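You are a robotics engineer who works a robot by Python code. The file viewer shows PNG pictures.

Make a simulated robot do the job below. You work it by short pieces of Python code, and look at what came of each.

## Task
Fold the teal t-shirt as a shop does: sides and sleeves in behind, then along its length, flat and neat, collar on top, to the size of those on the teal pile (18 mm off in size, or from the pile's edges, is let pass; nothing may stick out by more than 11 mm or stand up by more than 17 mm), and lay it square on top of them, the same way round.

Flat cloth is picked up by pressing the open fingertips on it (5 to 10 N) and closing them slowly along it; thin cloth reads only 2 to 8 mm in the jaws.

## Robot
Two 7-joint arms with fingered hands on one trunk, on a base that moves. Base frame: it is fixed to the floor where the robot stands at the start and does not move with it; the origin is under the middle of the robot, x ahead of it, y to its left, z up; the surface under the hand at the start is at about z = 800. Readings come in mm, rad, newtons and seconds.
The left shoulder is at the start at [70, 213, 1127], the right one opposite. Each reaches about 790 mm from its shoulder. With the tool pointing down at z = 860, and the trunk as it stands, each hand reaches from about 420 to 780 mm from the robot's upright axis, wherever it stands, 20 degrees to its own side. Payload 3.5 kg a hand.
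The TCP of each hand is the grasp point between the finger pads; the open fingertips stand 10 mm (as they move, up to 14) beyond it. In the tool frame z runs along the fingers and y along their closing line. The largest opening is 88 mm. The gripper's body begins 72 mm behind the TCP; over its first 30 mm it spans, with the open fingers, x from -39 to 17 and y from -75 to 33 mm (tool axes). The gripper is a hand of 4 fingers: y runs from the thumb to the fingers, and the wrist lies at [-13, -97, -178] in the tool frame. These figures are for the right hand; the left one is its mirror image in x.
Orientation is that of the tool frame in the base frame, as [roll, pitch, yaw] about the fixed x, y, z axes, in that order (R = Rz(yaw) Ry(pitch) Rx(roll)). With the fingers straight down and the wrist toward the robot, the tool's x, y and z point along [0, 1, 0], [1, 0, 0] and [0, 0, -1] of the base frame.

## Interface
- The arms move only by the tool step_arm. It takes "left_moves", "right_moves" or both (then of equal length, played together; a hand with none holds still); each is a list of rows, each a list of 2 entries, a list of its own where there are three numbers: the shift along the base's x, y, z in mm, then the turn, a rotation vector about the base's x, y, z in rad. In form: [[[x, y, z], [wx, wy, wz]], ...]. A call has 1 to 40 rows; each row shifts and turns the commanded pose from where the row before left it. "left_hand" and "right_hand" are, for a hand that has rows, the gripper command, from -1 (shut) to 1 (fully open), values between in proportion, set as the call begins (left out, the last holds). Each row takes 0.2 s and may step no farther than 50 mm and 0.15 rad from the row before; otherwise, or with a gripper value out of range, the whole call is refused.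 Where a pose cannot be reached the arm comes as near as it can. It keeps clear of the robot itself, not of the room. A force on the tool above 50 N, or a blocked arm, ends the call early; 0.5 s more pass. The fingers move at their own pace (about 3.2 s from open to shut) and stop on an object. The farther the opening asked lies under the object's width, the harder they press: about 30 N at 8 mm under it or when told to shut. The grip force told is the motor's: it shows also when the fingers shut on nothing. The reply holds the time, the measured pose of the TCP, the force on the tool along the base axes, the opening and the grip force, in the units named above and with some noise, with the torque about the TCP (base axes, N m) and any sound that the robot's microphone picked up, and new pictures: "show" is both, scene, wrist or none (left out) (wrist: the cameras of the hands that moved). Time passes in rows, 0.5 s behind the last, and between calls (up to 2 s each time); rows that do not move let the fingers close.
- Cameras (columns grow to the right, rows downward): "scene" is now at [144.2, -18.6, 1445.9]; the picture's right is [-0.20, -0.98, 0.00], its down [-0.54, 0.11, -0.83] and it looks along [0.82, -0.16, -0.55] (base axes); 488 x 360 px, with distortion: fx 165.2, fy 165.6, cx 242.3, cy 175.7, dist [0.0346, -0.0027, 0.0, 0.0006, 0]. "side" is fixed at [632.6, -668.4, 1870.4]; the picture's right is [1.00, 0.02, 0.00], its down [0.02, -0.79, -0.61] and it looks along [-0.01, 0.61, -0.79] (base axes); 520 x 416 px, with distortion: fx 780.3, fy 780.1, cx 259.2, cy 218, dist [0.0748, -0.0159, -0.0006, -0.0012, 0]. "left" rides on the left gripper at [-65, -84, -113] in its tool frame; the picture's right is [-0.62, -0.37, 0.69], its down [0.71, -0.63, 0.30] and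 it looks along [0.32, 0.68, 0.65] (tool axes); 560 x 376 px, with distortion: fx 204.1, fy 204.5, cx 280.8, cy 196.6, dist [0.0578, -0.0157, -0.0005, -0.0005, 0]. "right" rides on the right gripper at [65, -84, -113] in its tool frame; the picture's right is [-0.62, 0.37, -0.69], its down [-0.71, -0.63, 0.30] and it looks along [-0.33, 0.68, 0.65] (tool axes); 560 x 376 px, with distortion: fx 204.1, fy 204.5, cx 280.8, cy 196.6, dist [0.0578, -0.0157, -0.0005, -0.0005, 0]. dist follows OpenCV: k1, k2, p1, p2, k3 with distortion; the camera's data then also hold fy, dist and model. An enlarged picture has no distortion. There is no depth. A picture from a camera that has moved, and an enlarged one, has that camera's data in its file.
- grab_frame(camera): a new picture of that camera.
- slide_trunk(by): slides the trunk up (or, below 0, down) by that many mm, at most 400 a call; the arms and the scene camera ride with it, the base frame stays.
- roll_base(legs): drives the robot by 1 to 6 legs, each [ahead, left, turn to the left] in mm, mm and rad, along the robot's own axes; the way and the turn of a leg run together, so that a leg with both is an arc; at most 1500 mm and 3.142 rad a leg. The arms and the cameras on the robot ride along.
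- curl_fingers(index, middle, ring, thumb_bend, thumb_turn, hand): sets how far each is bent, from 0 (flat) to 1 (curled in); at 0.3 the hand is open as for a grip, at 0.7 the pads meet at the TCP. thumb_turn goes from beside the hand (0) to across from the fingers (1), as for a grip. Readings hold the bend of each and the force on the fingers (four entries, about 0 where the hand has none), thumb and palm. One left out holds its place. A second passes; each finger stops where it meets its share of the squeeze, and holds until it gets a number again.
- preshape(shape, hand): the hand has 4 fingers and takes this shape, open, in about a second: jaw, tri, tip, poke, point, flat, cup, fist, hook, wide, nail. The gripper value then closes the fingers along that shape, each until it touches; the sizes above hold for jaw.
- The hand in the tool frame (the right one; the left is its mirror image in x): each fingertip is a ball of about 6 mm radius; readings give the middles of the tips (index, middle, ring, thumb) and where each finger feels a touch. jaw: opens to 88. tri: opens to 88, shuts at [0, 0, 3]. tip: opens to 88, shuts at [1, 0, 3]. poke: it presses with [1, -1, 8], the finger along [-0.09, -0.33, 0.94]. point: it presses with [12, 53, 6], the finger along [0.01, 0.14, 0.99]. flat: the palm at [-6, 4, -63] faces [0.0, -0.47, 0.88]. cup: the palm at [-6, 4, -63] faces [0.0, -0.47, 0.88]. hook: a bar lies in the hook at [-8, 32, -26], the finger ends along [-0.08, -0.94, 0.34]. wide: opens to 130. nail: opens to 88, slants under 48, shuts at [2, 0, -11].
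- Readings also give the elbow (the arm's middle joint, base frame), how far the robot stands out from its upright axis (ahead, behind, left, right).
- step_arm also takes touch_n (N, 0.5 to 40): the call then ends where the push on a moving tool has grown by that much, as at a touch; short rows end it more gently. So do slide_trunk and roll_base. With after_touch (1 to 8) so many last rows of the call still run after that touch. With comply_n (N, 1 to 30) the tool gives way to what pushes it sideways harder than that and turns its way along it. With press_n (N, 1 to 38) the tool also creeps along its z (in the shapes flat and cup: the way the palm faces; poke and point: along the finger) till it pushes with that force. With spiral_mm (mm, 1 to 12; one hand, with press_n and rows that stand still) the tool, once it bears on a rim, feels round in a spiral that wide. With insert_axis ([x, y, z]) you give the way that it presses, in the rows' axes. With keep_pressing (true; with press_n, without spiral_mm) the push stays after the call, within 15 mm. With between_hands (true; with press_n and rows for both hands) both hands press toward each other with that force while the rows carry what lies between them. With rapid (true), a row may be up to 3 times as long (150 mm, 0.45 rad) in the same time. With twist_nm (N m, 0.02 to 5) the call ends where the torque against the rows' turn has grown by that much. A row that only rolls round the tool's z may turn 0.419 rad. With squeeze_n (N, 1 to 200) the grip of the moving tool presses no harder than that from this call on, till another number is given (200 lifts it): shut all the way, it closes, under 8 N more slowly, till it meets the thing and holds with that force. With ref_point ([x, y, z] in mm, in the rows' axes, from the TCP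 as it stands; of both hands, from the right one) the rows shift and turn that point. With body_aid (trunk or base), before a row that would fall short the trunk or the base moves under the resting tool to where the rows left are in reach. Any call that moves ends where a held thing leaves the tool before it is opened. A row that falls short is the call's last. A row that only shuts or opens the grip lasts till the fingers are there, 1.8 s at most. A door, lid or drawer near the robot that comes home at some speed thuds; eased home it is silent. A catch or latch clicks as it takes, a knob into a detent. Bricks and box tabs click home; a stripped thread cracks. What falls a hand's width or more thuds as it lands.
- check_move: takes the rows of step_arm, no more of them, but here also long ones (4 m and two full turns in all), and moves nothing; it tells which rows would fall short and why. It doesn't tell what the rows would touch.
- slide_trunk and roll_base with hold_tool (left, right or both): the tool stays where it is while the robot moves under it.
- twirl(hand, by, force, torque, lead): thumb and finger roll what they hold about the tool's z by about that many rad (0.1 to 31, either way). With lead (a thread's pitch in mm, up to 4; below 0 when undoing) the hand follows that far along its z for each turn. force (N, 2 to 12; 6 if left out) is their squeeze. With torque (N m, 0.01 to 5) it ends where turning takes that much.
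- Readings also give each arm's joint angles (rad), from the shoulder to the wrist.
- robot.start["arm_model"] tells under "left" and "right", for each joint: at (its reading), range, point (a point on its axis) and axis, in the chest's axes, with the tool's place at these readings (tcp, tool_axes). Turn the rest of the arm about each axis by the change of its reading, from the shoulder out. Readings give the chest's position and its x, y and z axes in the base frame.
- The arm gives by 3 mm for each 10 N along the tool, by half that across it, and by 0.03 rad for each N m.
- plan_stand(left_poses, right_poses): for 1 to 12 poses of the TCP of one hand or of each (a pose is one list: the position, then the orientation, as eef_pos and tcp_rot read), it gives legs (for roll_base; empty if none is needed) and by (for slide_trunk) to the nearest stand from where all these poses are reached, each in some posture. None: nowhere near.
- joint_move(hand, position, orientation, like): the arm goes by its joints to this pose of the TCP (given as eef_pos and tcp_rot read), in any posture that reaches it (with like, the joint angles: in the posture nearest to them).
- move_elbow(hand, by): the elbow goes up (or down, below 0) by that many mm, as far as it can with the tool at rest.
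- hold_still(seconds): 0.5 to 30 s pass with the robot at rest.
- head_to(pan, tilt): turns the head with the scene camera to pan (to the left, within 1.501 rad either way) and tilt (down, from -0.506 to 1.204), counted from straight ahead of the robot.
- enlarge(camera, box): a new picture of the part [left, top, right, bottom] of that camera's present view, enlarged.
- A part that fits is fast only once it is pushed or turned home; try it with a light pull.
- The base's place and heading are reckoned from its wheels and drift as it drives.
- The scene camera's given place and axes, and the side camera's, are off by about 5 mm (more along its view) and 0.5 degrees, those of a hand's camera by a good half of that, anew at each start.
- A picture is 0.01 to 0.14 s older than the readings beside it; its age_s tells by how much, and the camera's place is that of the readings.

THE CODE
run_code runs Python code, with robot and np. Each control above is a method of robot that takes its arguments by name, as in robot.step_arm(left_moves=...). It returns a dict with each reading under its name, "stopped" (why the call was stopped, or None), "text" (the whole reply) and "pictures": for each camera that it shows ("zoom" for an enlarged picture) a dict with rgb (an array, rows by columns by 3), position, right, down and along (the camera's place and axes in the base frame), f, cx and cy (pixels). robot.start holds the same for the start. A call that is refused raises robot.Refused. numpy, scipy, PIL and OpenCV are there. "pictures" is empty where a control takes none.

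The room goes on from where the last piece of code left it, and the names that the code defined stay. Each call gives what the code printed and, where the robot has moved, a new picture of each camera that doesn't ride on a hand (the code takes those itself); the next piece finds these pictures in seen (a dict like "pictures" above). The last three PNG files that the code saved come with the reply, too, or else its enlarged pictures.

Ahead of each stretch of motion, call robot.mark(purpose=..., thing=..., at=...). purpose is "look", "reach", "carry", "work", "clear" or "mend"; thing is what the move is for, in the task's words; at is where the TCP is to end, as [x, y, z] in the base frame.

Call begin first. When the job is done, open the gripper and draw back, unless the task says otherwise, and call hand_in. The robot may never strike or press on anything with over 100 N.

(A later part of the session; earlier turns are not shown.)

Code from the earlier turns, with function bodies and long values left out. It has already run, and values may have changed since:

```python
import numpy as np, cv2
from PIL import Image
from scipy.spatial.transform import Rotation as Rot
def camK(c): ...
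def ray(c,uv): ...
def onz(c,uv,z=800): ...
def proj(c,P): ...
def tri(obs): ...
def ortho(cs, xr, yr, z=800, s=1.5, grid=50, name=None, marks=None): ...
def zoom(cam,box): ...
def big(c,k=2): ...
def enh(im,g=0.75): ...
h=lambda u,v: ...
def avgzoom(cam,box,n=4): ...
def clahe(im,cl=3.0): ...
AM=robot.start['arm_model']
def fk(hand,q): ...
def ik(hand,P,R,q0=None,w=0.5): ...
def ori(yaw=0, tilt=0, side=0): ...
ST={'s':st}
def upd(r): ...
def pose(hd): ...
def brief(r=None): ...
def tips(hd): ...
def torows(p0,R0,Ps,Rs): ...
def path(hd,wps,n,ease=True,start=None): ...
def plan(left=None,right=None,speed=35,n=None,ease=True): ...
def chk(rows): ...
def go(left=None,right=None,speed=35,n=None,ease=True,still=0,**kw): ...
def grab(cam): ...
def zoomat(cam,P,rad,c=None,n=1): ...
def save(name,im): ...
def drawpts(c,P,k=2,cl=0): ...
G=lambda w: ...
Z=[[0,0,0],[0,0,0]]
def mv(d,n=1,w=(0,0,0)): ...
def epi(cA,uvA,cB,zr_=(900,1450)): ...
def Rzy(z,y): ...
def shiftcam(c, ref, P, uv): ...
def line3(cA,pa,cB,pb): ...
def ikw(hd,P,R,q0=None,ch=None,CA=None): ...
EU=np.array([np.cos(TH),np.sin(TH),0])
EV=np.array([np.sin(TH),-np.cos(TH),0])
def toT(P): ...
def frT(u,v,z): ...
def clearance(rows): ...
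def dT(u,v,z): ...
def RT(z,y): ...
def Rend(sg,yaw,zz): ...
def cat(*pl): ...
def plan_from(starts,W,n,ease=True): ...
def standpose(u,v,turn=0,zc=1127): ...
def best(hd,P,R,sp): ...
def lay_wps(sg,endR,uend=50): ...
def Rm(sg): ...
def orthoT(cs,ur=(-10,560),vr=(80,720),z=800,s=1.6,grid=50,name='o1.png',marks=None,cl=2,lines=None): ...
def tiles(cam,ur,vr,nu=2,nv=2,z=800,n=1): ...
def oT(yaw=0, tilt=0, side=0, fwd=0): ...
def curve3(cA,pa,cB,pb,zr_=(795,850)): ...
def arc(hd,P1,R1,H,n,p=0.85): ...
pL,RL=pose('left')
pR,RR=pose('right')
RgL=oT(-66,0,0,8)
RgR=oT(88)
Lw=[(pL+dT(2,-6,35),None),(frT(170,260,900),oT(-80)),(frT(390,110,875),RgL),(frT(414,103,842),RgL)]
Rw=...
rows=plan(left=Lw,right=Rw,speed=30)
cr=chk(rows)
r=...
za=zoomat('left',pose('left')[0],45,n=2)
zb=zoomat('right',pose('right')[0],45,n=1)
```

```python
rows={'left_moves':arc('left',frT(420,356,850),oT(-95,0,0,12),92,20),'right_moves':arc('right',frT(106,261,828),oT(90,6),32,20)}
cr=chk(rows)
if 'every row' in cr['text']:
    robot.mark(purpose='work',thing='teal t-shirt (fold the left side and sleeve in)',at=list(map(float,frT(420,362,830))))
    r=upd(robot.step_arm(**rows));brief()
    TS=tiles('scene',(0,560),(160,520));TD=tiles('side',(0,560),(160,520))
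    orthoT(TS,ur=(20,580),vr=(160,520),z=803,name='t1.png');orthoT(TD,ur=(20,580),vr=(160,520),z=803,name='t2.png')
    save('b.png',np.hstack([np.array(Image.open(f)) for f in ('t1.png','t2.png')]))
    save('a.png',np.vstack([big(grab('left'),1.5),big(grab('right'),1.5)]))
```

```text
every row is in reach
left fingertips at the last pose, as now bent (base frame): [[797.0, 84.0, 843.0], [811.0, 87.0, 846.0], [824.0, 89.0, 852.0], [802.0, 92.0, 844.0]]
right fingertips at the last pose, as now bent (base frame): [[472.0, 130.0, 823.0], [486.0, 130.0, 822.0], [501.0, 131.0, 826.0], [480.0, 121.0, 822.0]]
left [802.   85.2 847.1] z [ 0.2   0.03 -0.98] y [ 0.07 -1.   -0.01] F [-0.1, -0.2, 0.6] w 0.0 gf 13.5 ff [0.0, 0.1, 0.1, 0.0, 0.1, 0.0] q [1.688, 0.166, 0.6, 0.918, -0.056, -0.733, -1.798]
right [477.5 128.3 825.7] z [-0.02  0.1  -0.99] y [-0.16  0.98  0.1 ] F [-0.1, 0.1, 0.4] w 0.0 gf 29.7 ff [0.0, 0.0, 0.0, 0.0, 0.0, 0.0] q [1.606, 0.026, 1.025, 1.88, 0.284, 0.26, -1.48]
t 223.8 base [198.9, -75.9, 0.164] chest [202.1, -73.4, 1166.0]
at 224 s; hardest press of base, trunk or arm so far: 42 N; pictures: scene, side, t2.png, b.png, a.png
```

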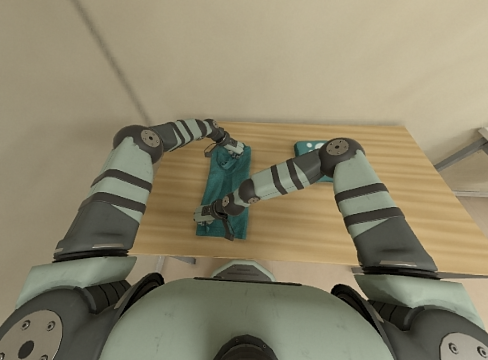

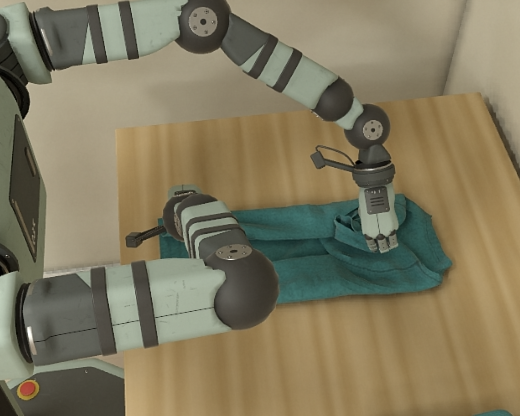

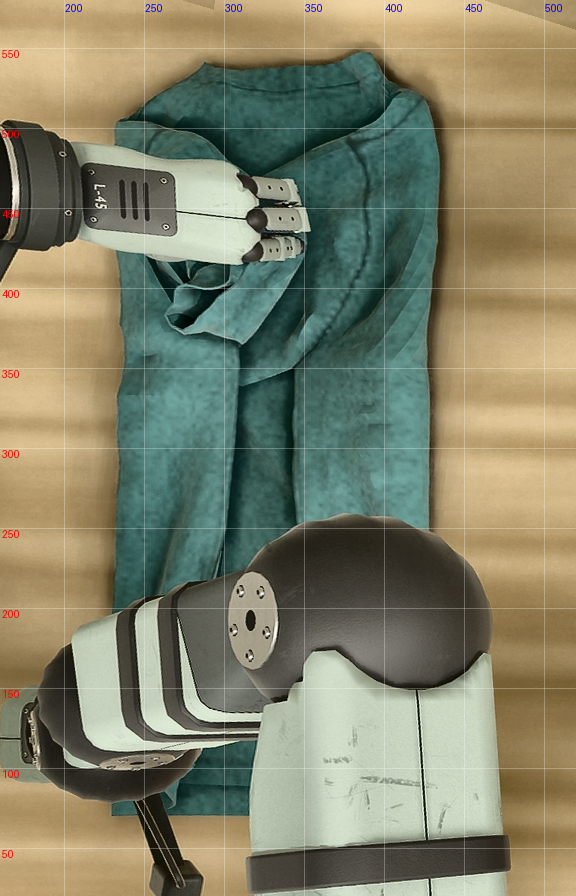

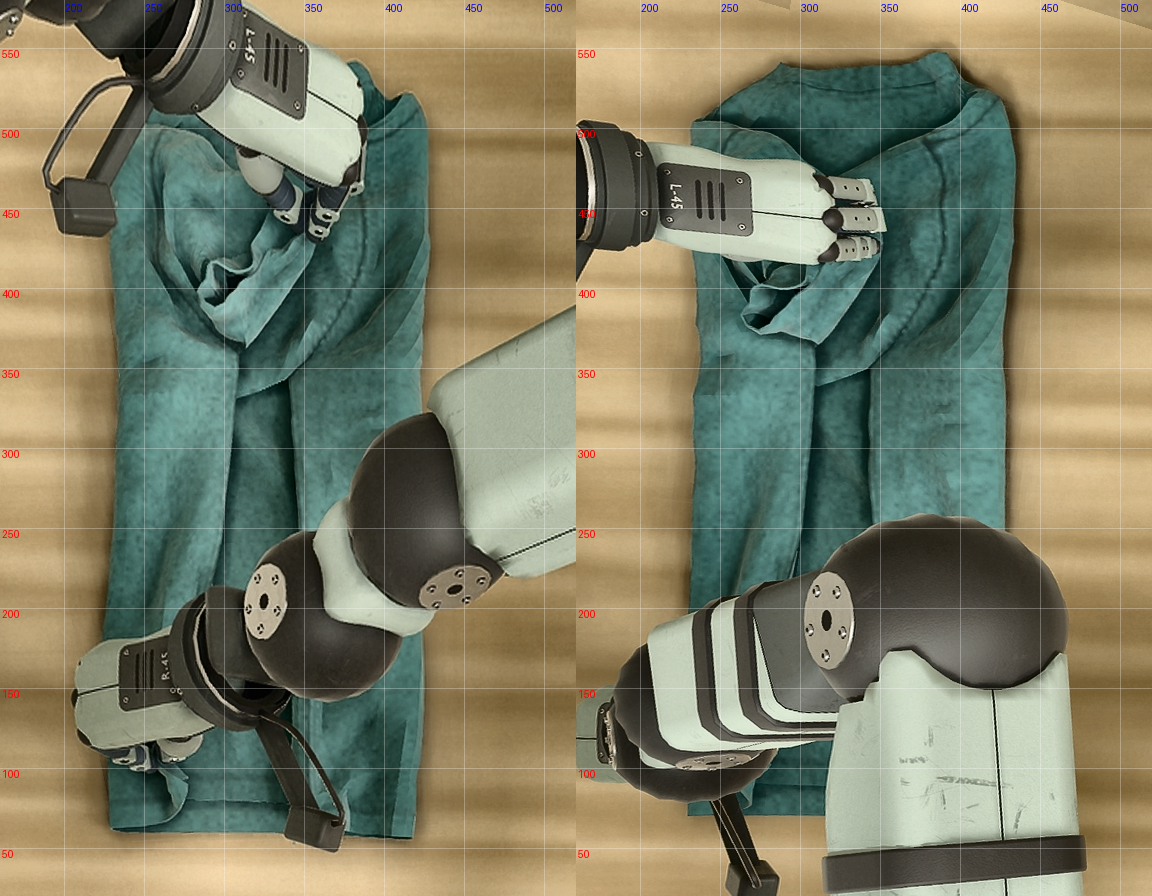

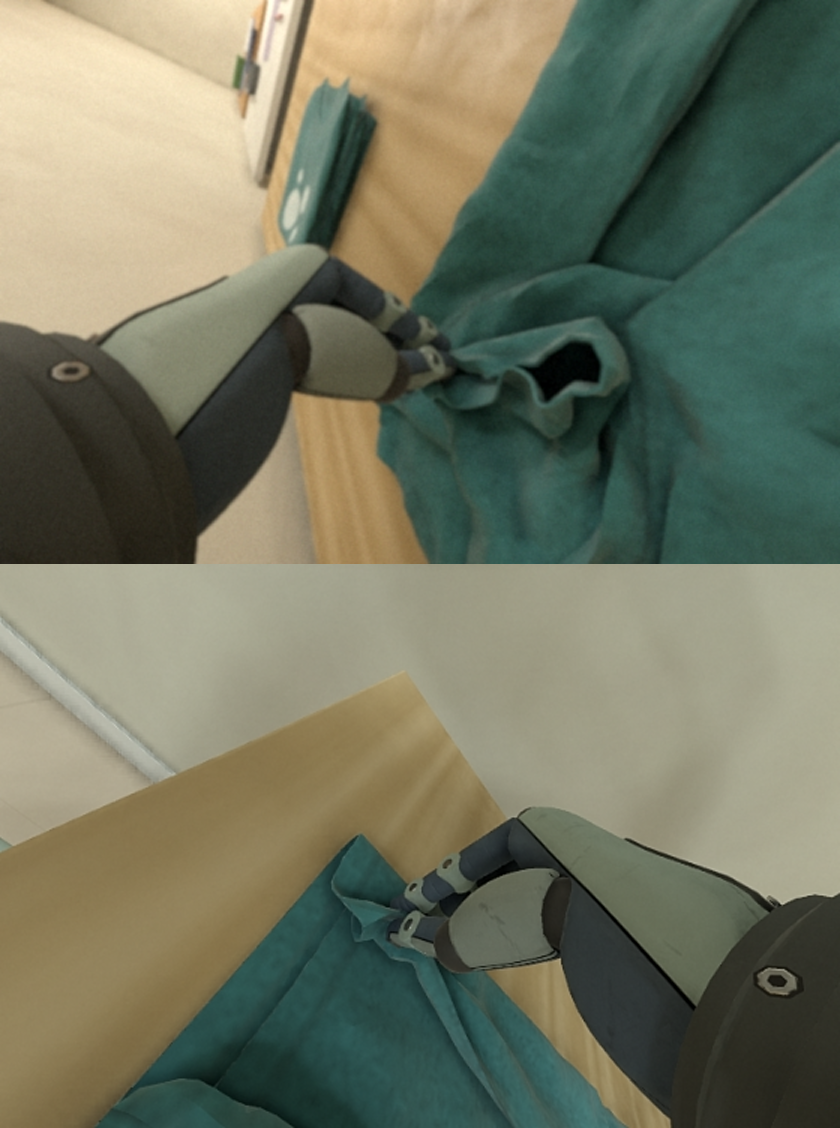

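```python
brief()
import inspect
```

```text
left [802.   85.2 847.1] z [ 0.2   0.03 -0.98] y [ 0.07 -1.   -0.01] F [-0.1, -0.2, 0.6] w 0.0 gf 13.5 ff [0.0, 0.1, 0.1, 0.0, 0.1, 0.0] q [1.688, 0.166, 0.6, 0.918, -0.056, -0.733, -1.798]
right [477.5 128.3 825.7] z [-0.02  0.1  -0.99] y [-0.16  0.98  0.1 ] F [-0.1, 0.1, 0.4] w 0.0 gf 29.7 ff [0.0, 0.0, 0.0, 0.0, 0.0, 0.0] q [1.606, 0.026, 1.025, 1.88, 0.284, 0.26, -1.48]
t 223.8 base [198.9, -75.9, 0.164] chest [202.1, -73.4, 1166.0]
at 224 s; hardest press of base, trunk or arm so far: 42 N; pictures: none, as the robot has not moved
```

```python
cs=tiles('scene',(30,580),(180,480),3,2,803,2)
orthoT(cs,(20,600),(150,520),803,1.8,name='o1.png')
c=zoomat('side',frT(330,330,810),300,n=2);big(c) if False else None
Image.fromarray(clahe(c['rgb'],2)).resize((1040,832),Image.LANCZOS).save('o2.png')
c=grab('left');Image.fromarray(clahe(c['rgb'],2)).resize((1120,752),Image.LANCZOS).save('o3.png')
print(toT(tips('left')).round(),toT(tips('right')).round())
```

```text
[[415. 357. 843.]
 [430. 356. 846.]
 [442. 356. 852.]
 [422. 350. 844.]] [[101. 260. 823.]
 [114. 261. 821.]
 [128. 263. 825.]
 [107. 269. 821.]]
at 224 s; hardest press of base, trunk or arm so far: 42 N; pictures: o1.png, o2.png, o3.png
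```

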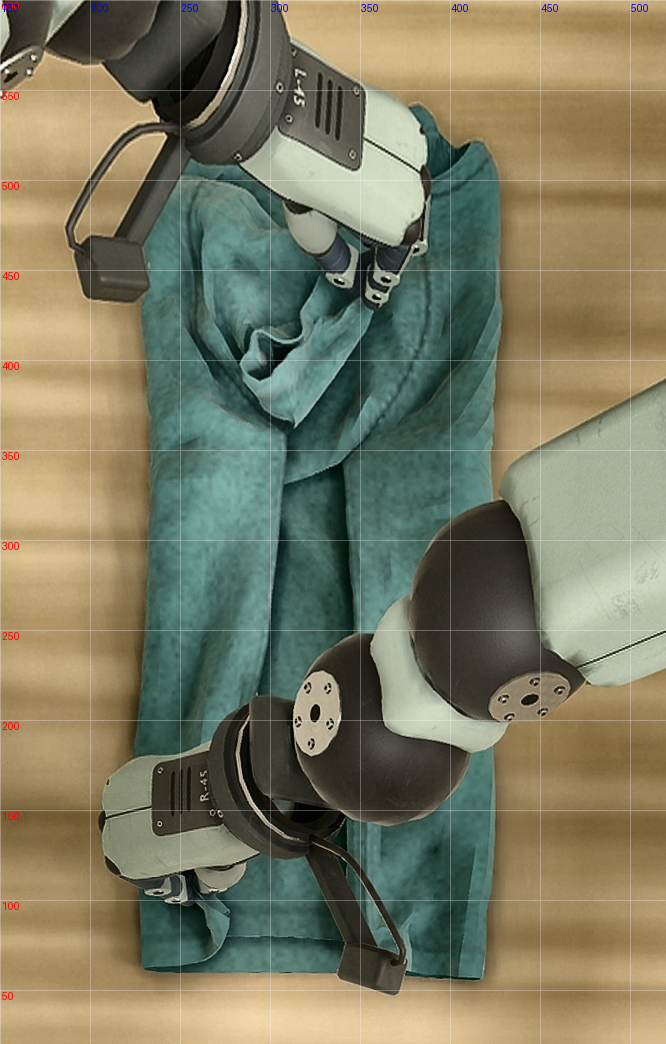

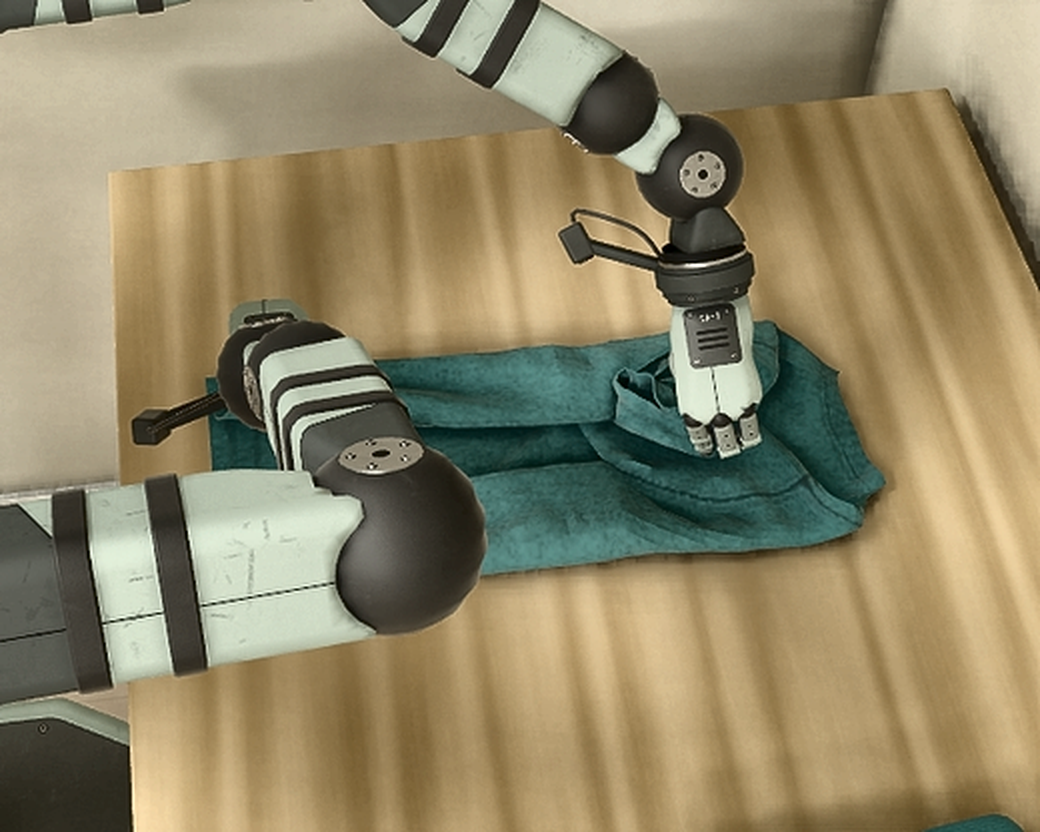

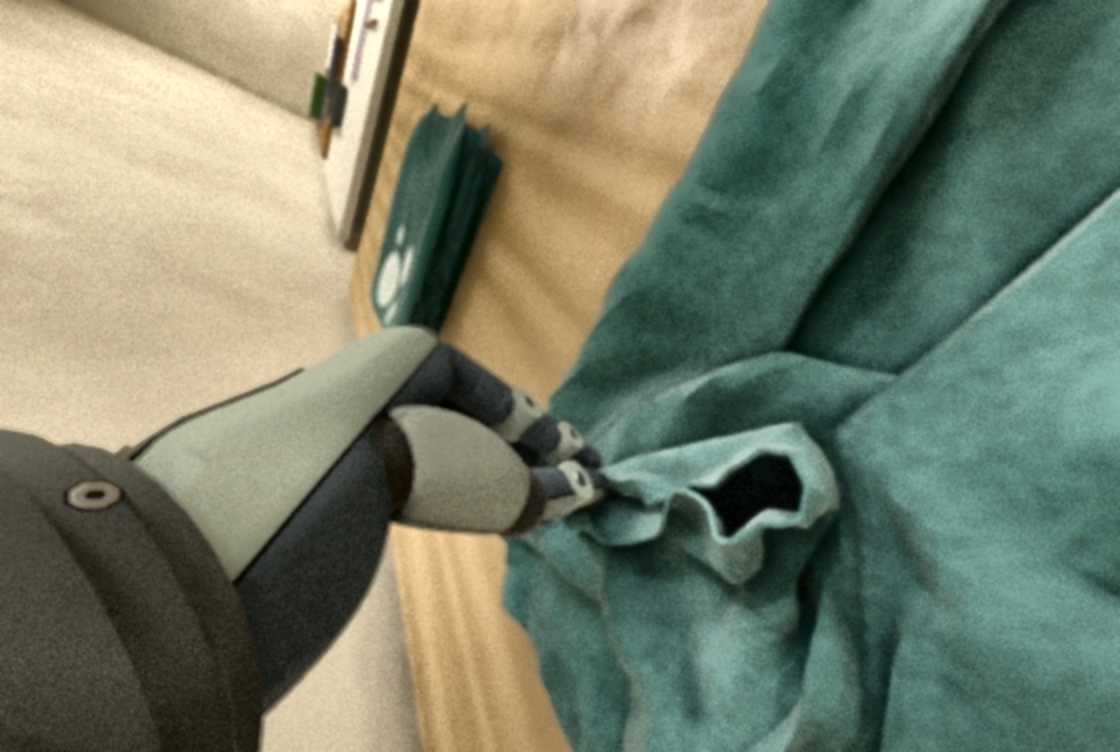

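```python
c=zoomat('scene',frT(95,265,815),70,n=3)
Image.fromarray(clahe(c['rgb'],2)).resize((976,720),Image.LANCZOS).save('o1.png')
c=zoomat('right',frT(95,265,815),90,n=2)
Image.fromarray(clahe(c['rgb'],2)).resize((1120,752),Image.LANCZOS).save('o2.png')
c=zoomat('scene',frT(420,320,825),110,n=3)
Image.fromarray(clahe(c['rgb'],2)).resize((976,720),Image.LANCZOS).save('o3.png')
```

```text
at 224 s; hardest press of base, trunk or arm so far: 42 N; pictures: o1.png, o2.png, o3.png
```

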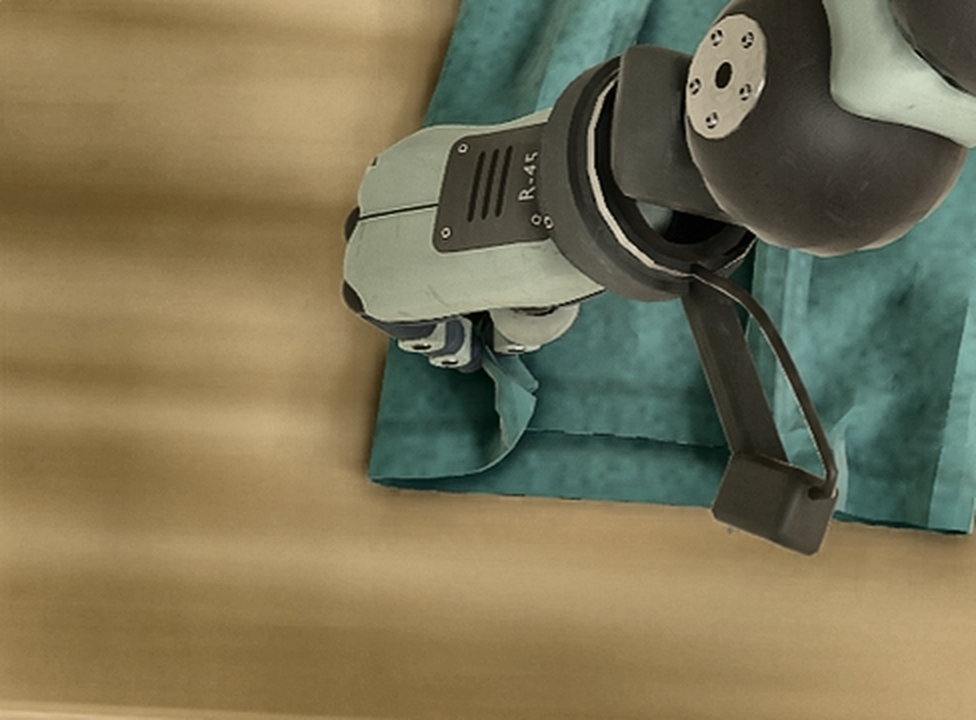

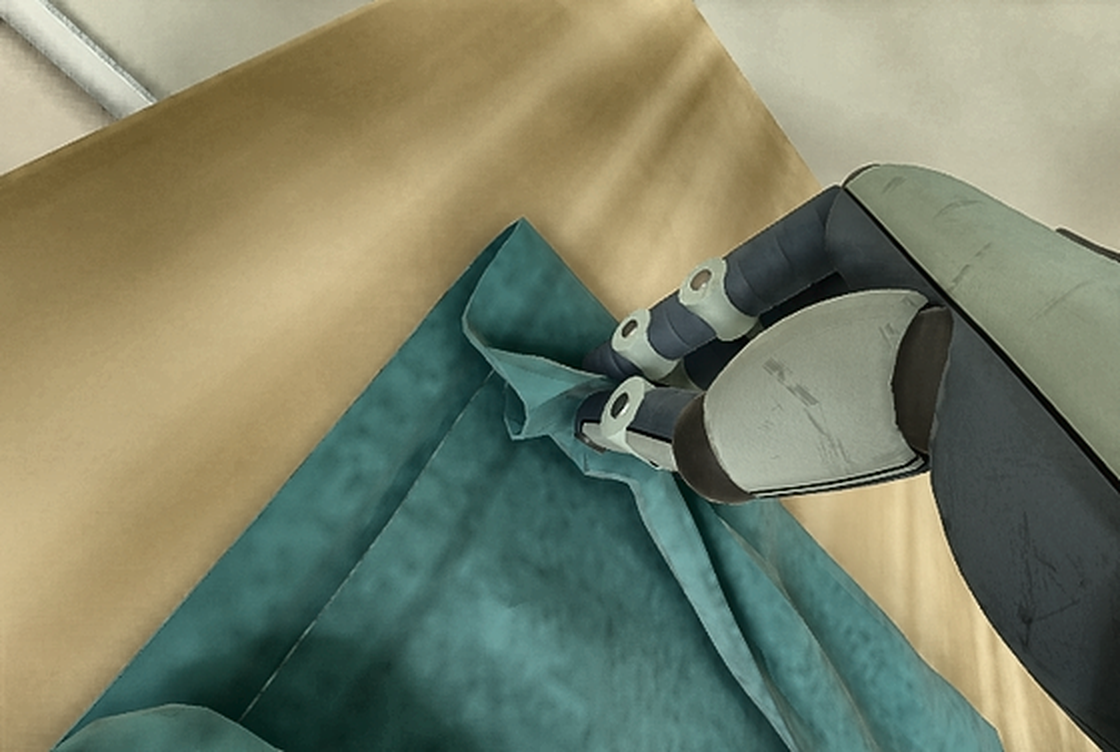

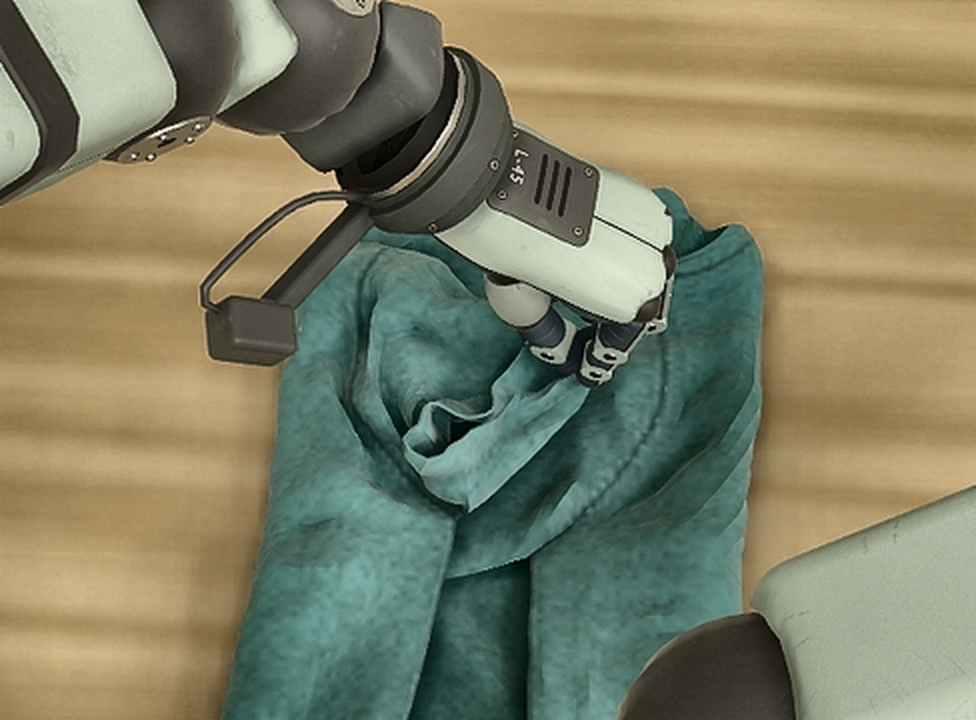

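```python
PL=frT(416,384,846);PR=frT(102,271,824)
rows=plan(left=[(PL,pose('left')[1])],right=[(PR,pose('right')[1])],n=6)
chk(rows)
robot.mark(purpose='work',thing='left side and sleeve of the teal t-shirt',at=[float(x) for x in PL])
r=upd(robot.step_arm(**rows));brief()
cs=tiles('scene',(30,580),(180,480),3,2,803,2)
orthoT(cs,(20,600),(150,520),803,1.8,name='o1.png')
c=zoomat('side',frT(420,330,810),150,n=2)
Image.fromarray(clahe(c['rgb'],2)).resize((1040,832),Image.LANCZOS).save('o2.png')
c=grab('left');Image.fromarray(clahe(c['rgb'],2)).resize((1120,752),Image.LANCZOS).save('o3.png')
```

```text
every row is in reach
left fingertips at the last pose, as now bent (base frame): [[801.0, 55.0, 842.0], [814.0, 59.0, 844.0], [826.0, 61.0, 851.0], [805.0, 63.0, 844.0]]
right fingertips at the last pose, as now bent (base frame): [[471.0, 120.0, 821.0], [485.0, 120.0, 820.0], [499.0, 121.0, 824.0], [478.0, 111.0, 820.0]]
left [803.9  57.5 846.8] z [ 0.2   0.03 -0.98] y [ 0.07 -1.   -0.02] F [-0.2, -0.3, 0.7] w 0.0 gf 13.5 ff [0.0, 0.0, 0.0, 0.1, 0.0, 0.0] q [1.682, 0.112, 0.613, 0.906, -0.044, -0.709, -1.765]
right [476.  118.1 824.1] z [-0.02  0.1  -0.99] y [-0.16  0.98  0.1 ] F [0.0, 0.0, 0.2] w 0.0 gf 29.6 ff [0.0, 0.1, 0.1, 0.0, 0.1, 0.0] q [1.607, 0.052, 1.011, 1.913, 0.271, 0.274, -1.492]
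t 225.4 base [198.9, -75.9, 0.164] chest [202.1, -73.7, 1166.1]
at 226 s; hardest press of base, trunk or arm so far: 42 N; pictures: scene, side, o1.png, o2.png, o3.png
```

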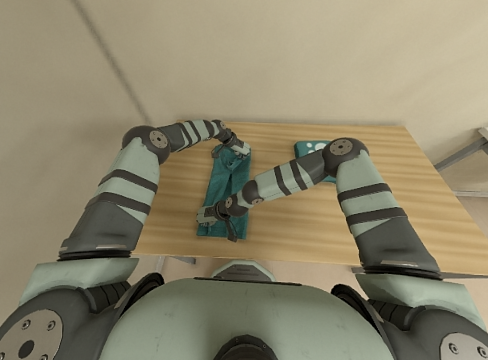

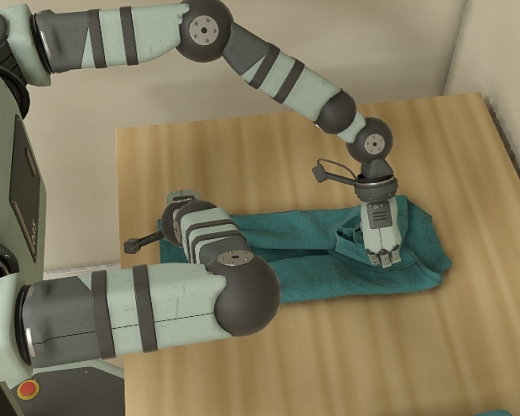

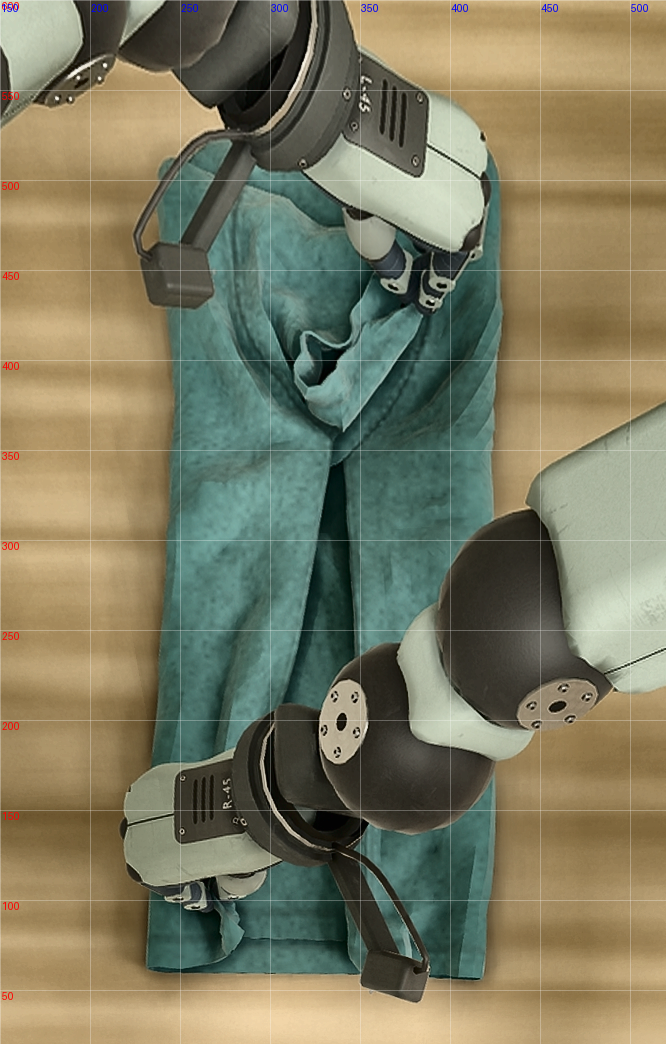

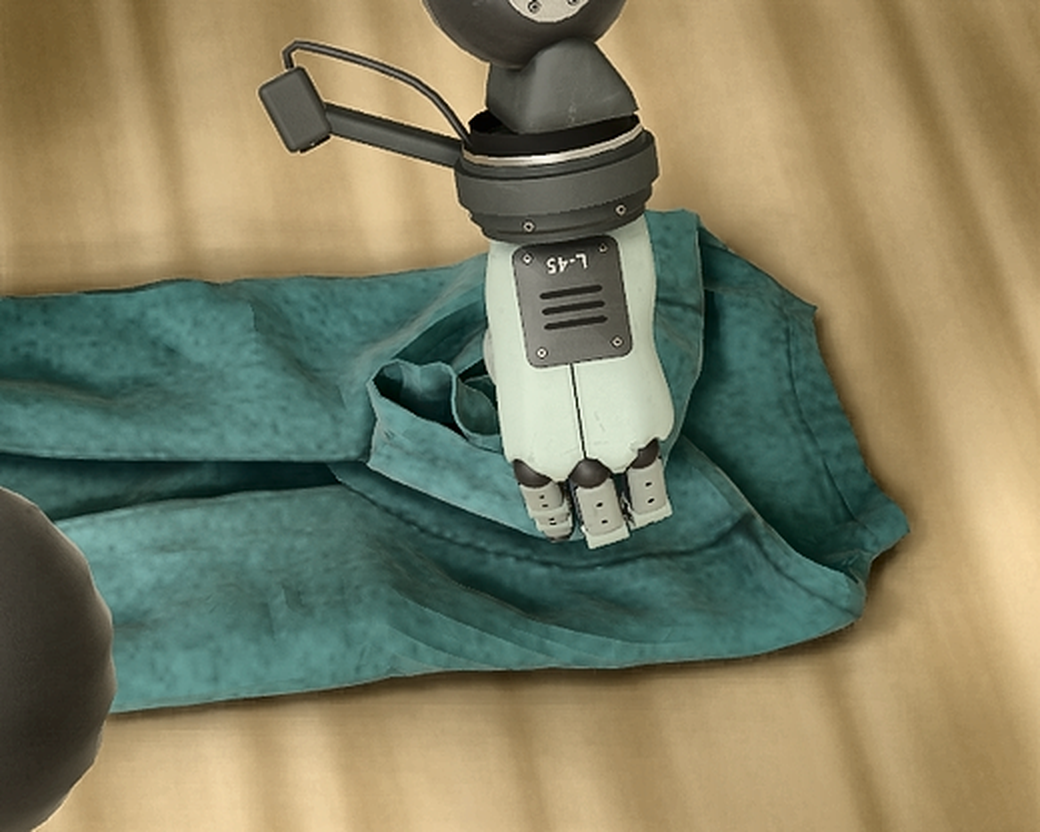

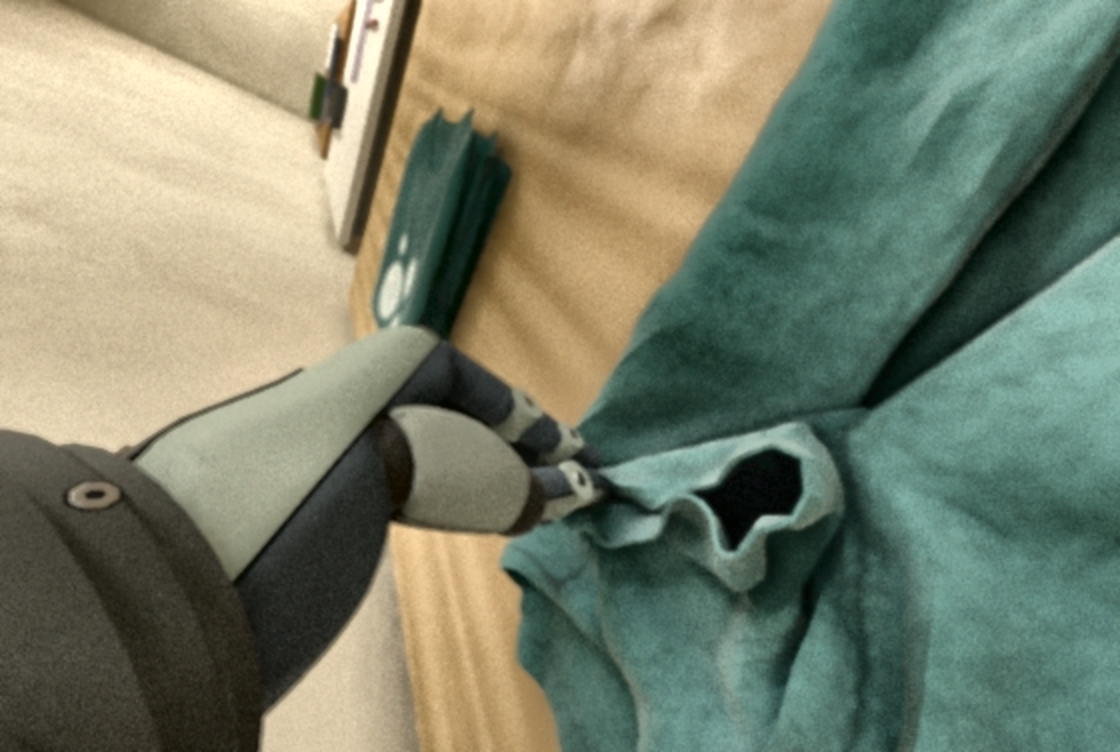

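```python
P0,R0=pose('left')
q0=ST['s']['left_joint angles']
print(np.round(AM['left']['range'],2).tolist())
for yaw in (0,20,35):
  for a in (0,20,35,45):
    R=Rot.from_rotvec(EU*np.radians(a)).as_matrix()@Rot.from_euler('z',yaw,degrees=True).as_matrix()@R0
    q,e,pts=ikw('left',frT(416,372,836),R,q0)
    print(yaw,a,'z',np.round([R[:,2]@EU,R[:,2]@EV,R[2,2]],2),q,e,toT(pts).round().tolist())
```

```text
[[-1.15, 2.97], [-0.4, 2.57], [-2.57, 2.57], [0.03, 2.51], [-1.47, 1.47], [-2.01, 2.01], [-3.0, 3.0]]
0 0 z [ 0.2   0.   -0.98] [ 1.64  0.12  0.61  0.86 -0.06 -0.73 -1.78] 0.0 [[163.0, 184.0, 1163.0], [400.0, 276.0, 1014.0]]
0 20 z [ 0.2  -0.33 -0.92] [ 1.71 -0.13  0.41  0.78  0.16 -0.77 -1.72] 0.0 [[160.0, 252.0, 1179.0], [401.0, 343.0, 1036.0]]
0 35 z [ 0.2  -0.56 -0.8 ] [ 1.62 -0.34  0.15  0.55  0.23 -0.94 -1.62] 0.0 [[145.0, 306.0, 1152.0], [401.0, 395.0, 1037.0]]
0 45 z [ 0.2  -0.69 -0.69] [ 1.65 -0.37  0.29  0.61  0.6  -0.84 -1.9 ] 25.7 [[142.0, 317.0, 1159.0], [383.0, 407.0, 1035.0]]
20 0 z [ 0.19 -0.07 -0.98] [ 1.72  0.17  0.65  1.11  0.07 -0.36 -1.57] 0.0 [[161.0, 169.0, 1187.0], [368.0, 287.0, 1014.0]]
20 20 z [ 0.19 -0.4  -0.9 ] [ 1.79 -0.09  0.52  1.02  0.33 -0.4  -1.51] 0.0 [[159.0, 243.0, 1204.0], [369.0, 354.0, 1032.0]]
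20 35 z [ 0.19 -0.62 -0.76] [ 1.74 -0.32  0.35  0.82  0.49 -0.55 -1.49] 0.0 [[145.0, 306.0, 1184.0], [369.0, 404.0, 1031.0]]
20 45 z [ 0.19 -0.74 -0.64] [ 1.6  -0.37  0.6   0.56  0.95 -0.42 -1.9 ] 14.2 [[137.0, 325.0, 1148.0], [357.0, 426.0, 1024.0]]
35 0 z [ 0.17 -0.11 -0.98] [ 1.75  0.18  0.69  1.23  0.19 -0.13 -1.37] 0.0 [[160.0, 168.0, 1197.0], [348.0, 303.0, 1014.0]]
35 20 z [ 0.17 -0.44 -0.88] [ 1.8  -0.1   0.58  1.1   0.46 -0.19 -1.31] 0.0 [[158.0, 247.0, 1209.0], [348.0, 368.0, 1027.0]]
35 35 z [ 0.17 -0.66 -0.74] [ 1.75 -0.34  0.43  0.89  0.64 -0.33 -1.31] 0.0 [[143.0, 311.0, 1188.0], [348.0, 417.0, 1022.0]]
35 45 z [ 0.17 -0.77 -0.61] [ 1.36 -0.37  1.82  0.13  1.    0.76 -2.65] 0.0 [[128.0, 337.0, 1118.0], [348.0, 449.0, 1011.0]]
at 226 s; hardest press of base, trunk or arm so far: 42 N; pictures: none, as the robot has not moved
```

```python
R1=Rot.from_rotvec(EU*np.radians(33)).as_matrix()@Rot.from_euler('z',18,degrees=True).as_matrix()@R0
PL=frT(414,372,836);PR=frT(102,271,820)
rows=plan(left=[(PL,R1)],right=[(PR,pose('right')[1])],n=8)
r=chk(rows)
if 'every row' in r['text']:
    robot.mark(purpose='work',thing='left side and sleeve of the teal t-shirt',at=[float(x) for x in PL])
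    r=upd(robot.step_arm(**rows));brief()
    cs=tiles('scene',(30,580),(180,480),3,2,803,2)
    orthoT(cs,(20,600),(150,520),803,1.8,name='o1.png')
    c=zoomat('side',frT(420,330,810),150,n=2)
    Image.fromarray(clahe(c['rgb'],2)).resize((1040,832),Image.LANCZOS).save('o2.png')
    c=grab('left');Image.fromarray(clahe(c['rgb'],2)).resize((1120,752),Image.LANCZOS).save('o3.png')
```

```text
every row is in reach
left fingertips at the last pose, as now bent (base frame): [[797.0, 67.0, 831.0], [809.0, 73.0, 836.0], [820.0, 74.0, 843.0], [798.0, 74.0, 837.0]]
right fingertips at the last pose, as now bent (base frame): [[470.0, 121.0, 816.0], [484.0, 121.0, 816.0], [498.0, 122.0, 820.0], [477.0, 112.0, 816.0]]
left [799.6  67.5 835.5] z [ 0.1   0.61 -0.78] y [ 0.35 -0.76 -0.55] F [0.3, -0.3, 1.3] w 0.0 gf 13.5 ff [0.1, 0.0, 0.0, 0.1, 0.1, 0.0] q [1.758, -0.278, 0.421, 0.871, 0.506, -0.511, -1.546]
right [475.2 118.8 820.3] z [-0.02  0.1  -0.99] y [-0.16  0.98  0.1 ] F [0.0, -0.4, 0.5] w 0.0 gf 30.1 ff [0.0, 0.1, 0.0, 0.1, 0.0, 0.0] q [1.597, 0.047, 1.004, 1.904, 0.264, 0.276, -1.499]
t 228.0 base [198.9, -75.9, 0.164] chest [202.0, -74.0, 1166.0]
at 228 s; hardest press of base, trunk or arm so far: 42 N; pictures: scene, side, o1.png, o2.png, o3.png
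```

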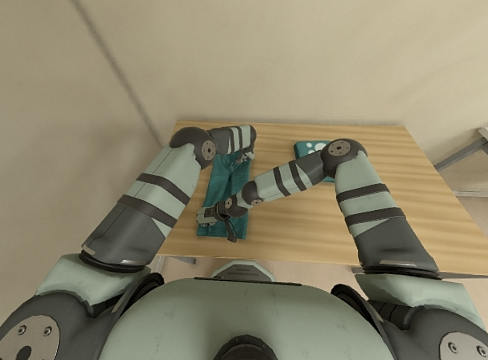

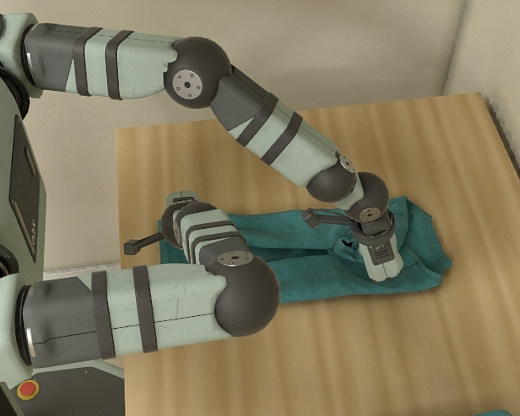

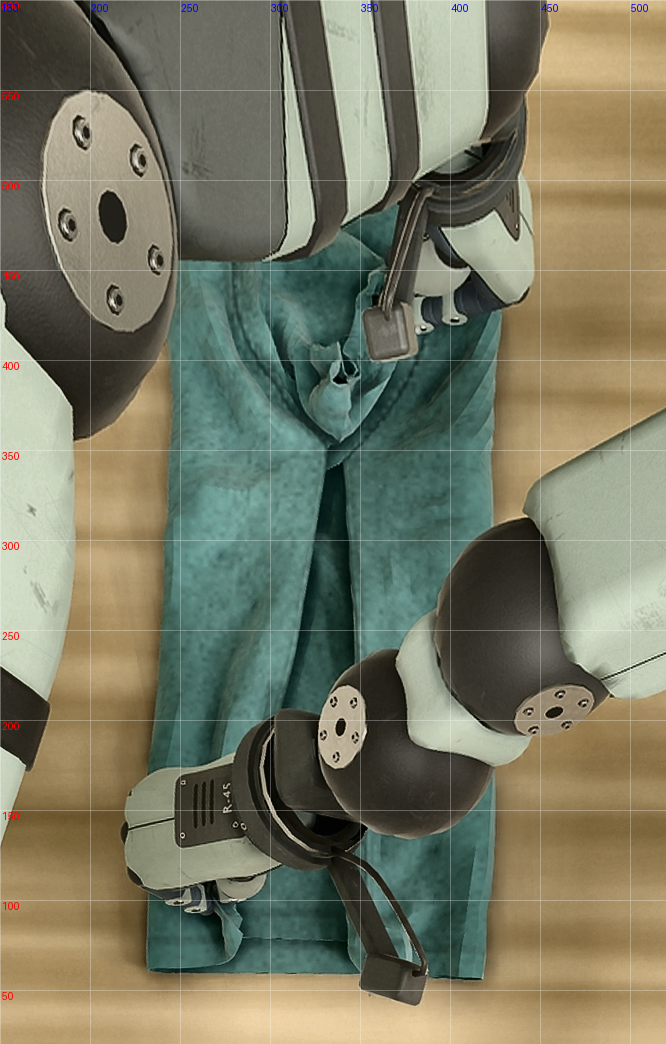

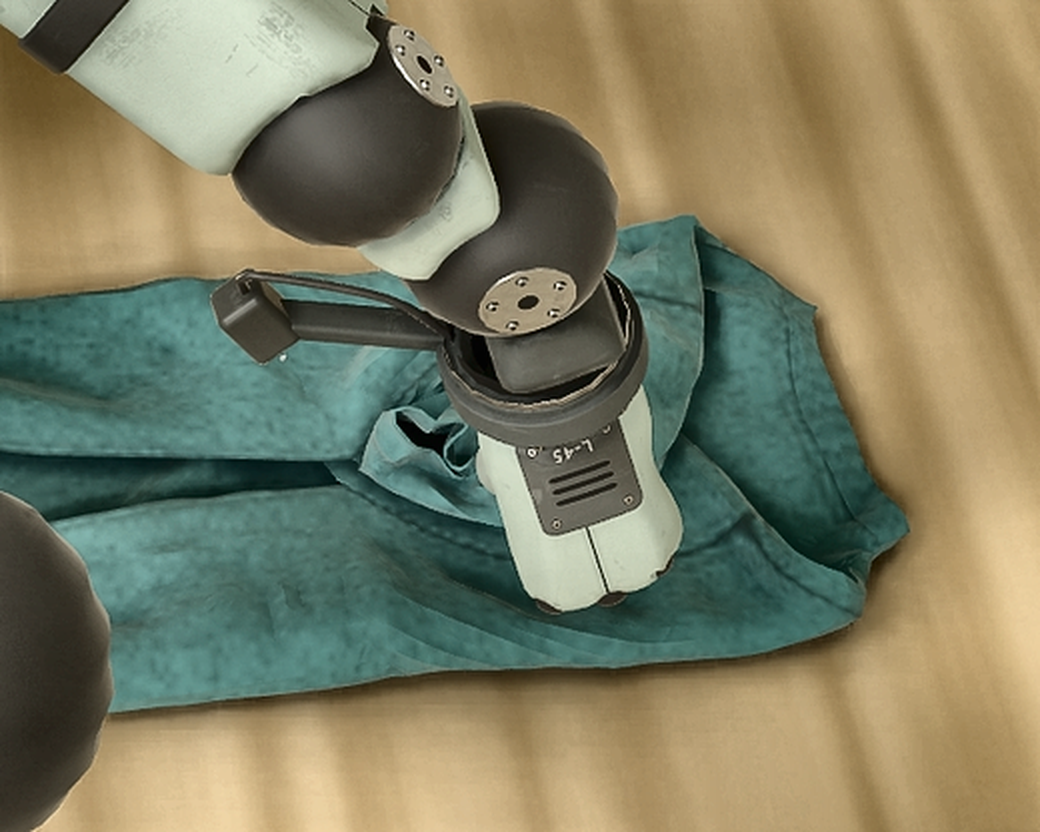

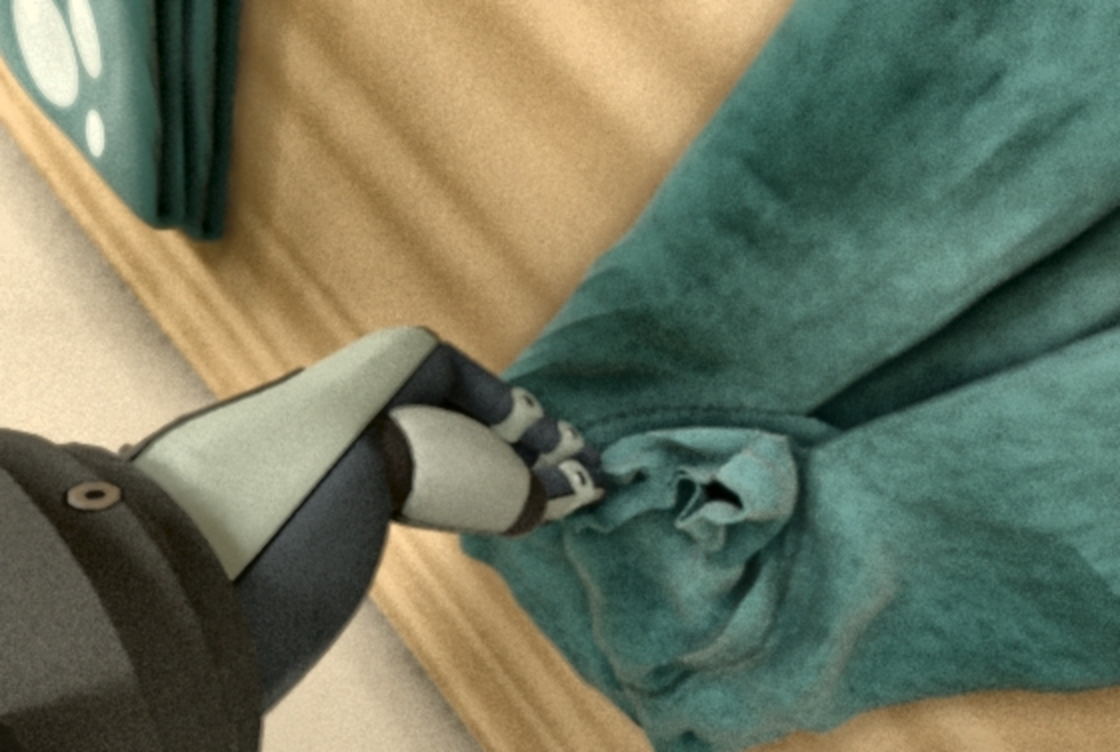

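```python
robot.mark(purpose='clear',thing='left side and sleeve of the teal t-shirt',at=[float(x) for x in frT(400,350,920)])
r=upd(robot.step_arm(left_moves=mv(dT(0,7,6),4)+[Z],right_moves=mv(dT(0,9,1),4)+[Z],left_hand=G(24),right_hand=G(24)));print(r['stopped'])
RL=oT(-55,0,0,8)
rows=plan(left=[(frT(412,388,868),pose('left')[1]),(frT(410,320,925),RL)],right=[(frT(102,286,850),pose('right')[1]),(frT(130,430,915),oT(40,6))],n=12)
r=chk(rows);clearance(rows)
if 'every row' in r['text']:
    r=upd(robot.step_arm(**rows));brief()
    cs=tiles('scene',(30,580),(180,480),3,2,803,2)
    orthoT(cs,(20,600),(150,520),803,1.8,name='o1.png')
    c=zoomat('side',frT(420,330,810),150,n=2)
    Image.fromarray(clahe(c['rgb'],2)).resize((1040,832),Image.LANCZOS).save('o2.png')
    c=grab('left');Image.fromarray(clahe(c['rgb'],2)).resize((1120,752),Image.LANCZOS).save('o3.png')
```

```text
None
right hand would fall short: row 12 (row 12: joint 4 at its end (1 is at the shoulder); short by 8.0 mm and 0.035 rad; the last pose is in reach with the trunk moved by 50.0 mm; with body_aid the robot looks for a place from which the rows are in reach)
left fingertips at the last pose, as now bent (base frame): [[797.0, 103.0, 923.0], [807.0, 113.0, 925.0], [817.0, 121.0, 929.0], [775.0, 133.0, 922.0]]
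right fingertips at the last pose, as now bent (base frame): [[537.0, -15.0, 914.0], [547.0, -25.0, 914.0], [558.0, -34.0, 917.0], [516.0, -47.0, 910.0]]
left min elbow/wrist v 99 (wall touch at -157) min z 1050 end q [ 1.96  0.43  0.72  1.44  0.19 -0.21 -1.32] err 0.0
right min elbow/wrist v 398 (wall touch at -157) min z 1002 end q [ 1.45  0.44  1.62  2.48  1.44  0.78 -0.32] err 11.5
at 230 s; hardest press of base, trunk or arm so far: 42 N; pictures: scene, side
```

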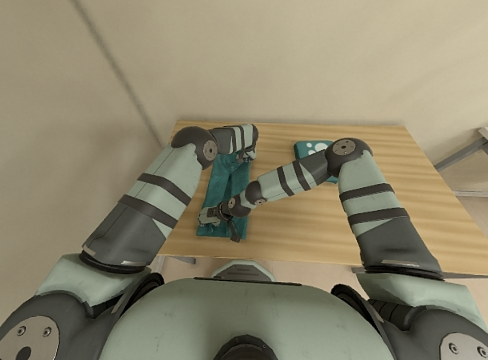

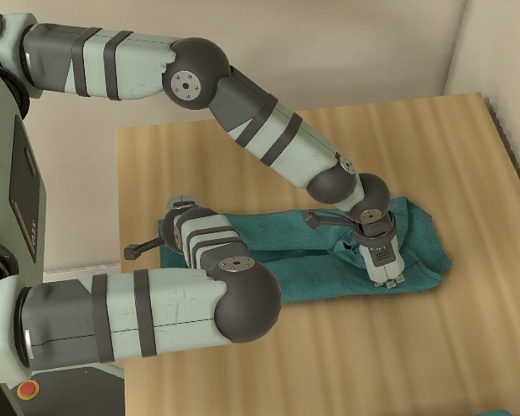

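```python
rows=plan(left=[(frT(412,388,868),pose('left')[1]),(frT(410,320,925),RL)],right=[(frT(102,286,850),pose('right')[1]),(frT(170,450,905),oT(55,6))],n=12)
r=chk(rows);clearance(rows)
if 'every row' in r['text']:
    r=upd(robot.step_arm(**rows));brief()
    cs=tiles('scene',(30,580),(180,480),3,2,803,2)
    orthoT(cs,(20,600),(150,520),803,1.8,name='o1.png')
    c=zoomat('side',frT(420,330,810),150,n=2)
    Image.fromarray(clahe(c['rgb'],2)).resize((1040,832),Image.LANCZOS).save('o2.png')
    c=grab('left');Image.fromarray(clahe(c['rgb'],2)).resize((1120,752),Image.LANCZOS).save('o3.png')
```

```text
every row is in reach
left fingertips at the last pose, as now bent (base frame): [[797.0, 103.0, 923.0], [807.0, 113.0, 925.0], [817.0, 121.0, 929.0], [775.0, 133.0, 922.0]]
right fingertips at the last pose, as now bent (base frame): [[575.0, -27.0, 904.0], [587.0, -34.0, 903.0], [600.0, -40.0, 907.0], [563.0, -63.0, 900.0]]
left min elbow/wrist v 99 (wall touch at -157) min z 1050 end q [ 1.96  0.43  0.72  1.44  0.19 -0.21 -1.32] err 0.0
right min elbow/wrist v 397 (wall touch at -157) min z 1000 end q [ 1.91  0.67  0.94  2.37  0.42  0.49 -1.14] err 0.0
left [787.1 119.8 925.5] z [ 0.14  0.02 -0.99] y [ 0.69 -0.72  0.08] F [0.0, -0.2, 0.7] w 25.7 gf 0.0 ff [0.0, 0.0, 0.0, 0.0, 0.0, 0.0] q [1.957, 0.452, 0.754, 1.461, 0.22, -0.197, -1.349]
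right [571.3 -46.1 905.2] z [ 0.04  0.1  -0.99] y [0.43 0.9  0.1 ] F [-0.2, 0.2, -0.2] w 25.5 gf 0.2 ff [0.0, 0.1, 0.0, 0.0, 0.1, 0.0] q [1.904, 0.67, 0.958, 2.372, 0.433, 0.489, -1.138]
t 233.4 base [198.9, -75.9, 0.164] chest [201.7, -74.2, 1166.4]
at 233 s; hardest press of base, trunk or arm so far: 42 N; pictures: scene, side, o1.png, o2.png, o3.png
```

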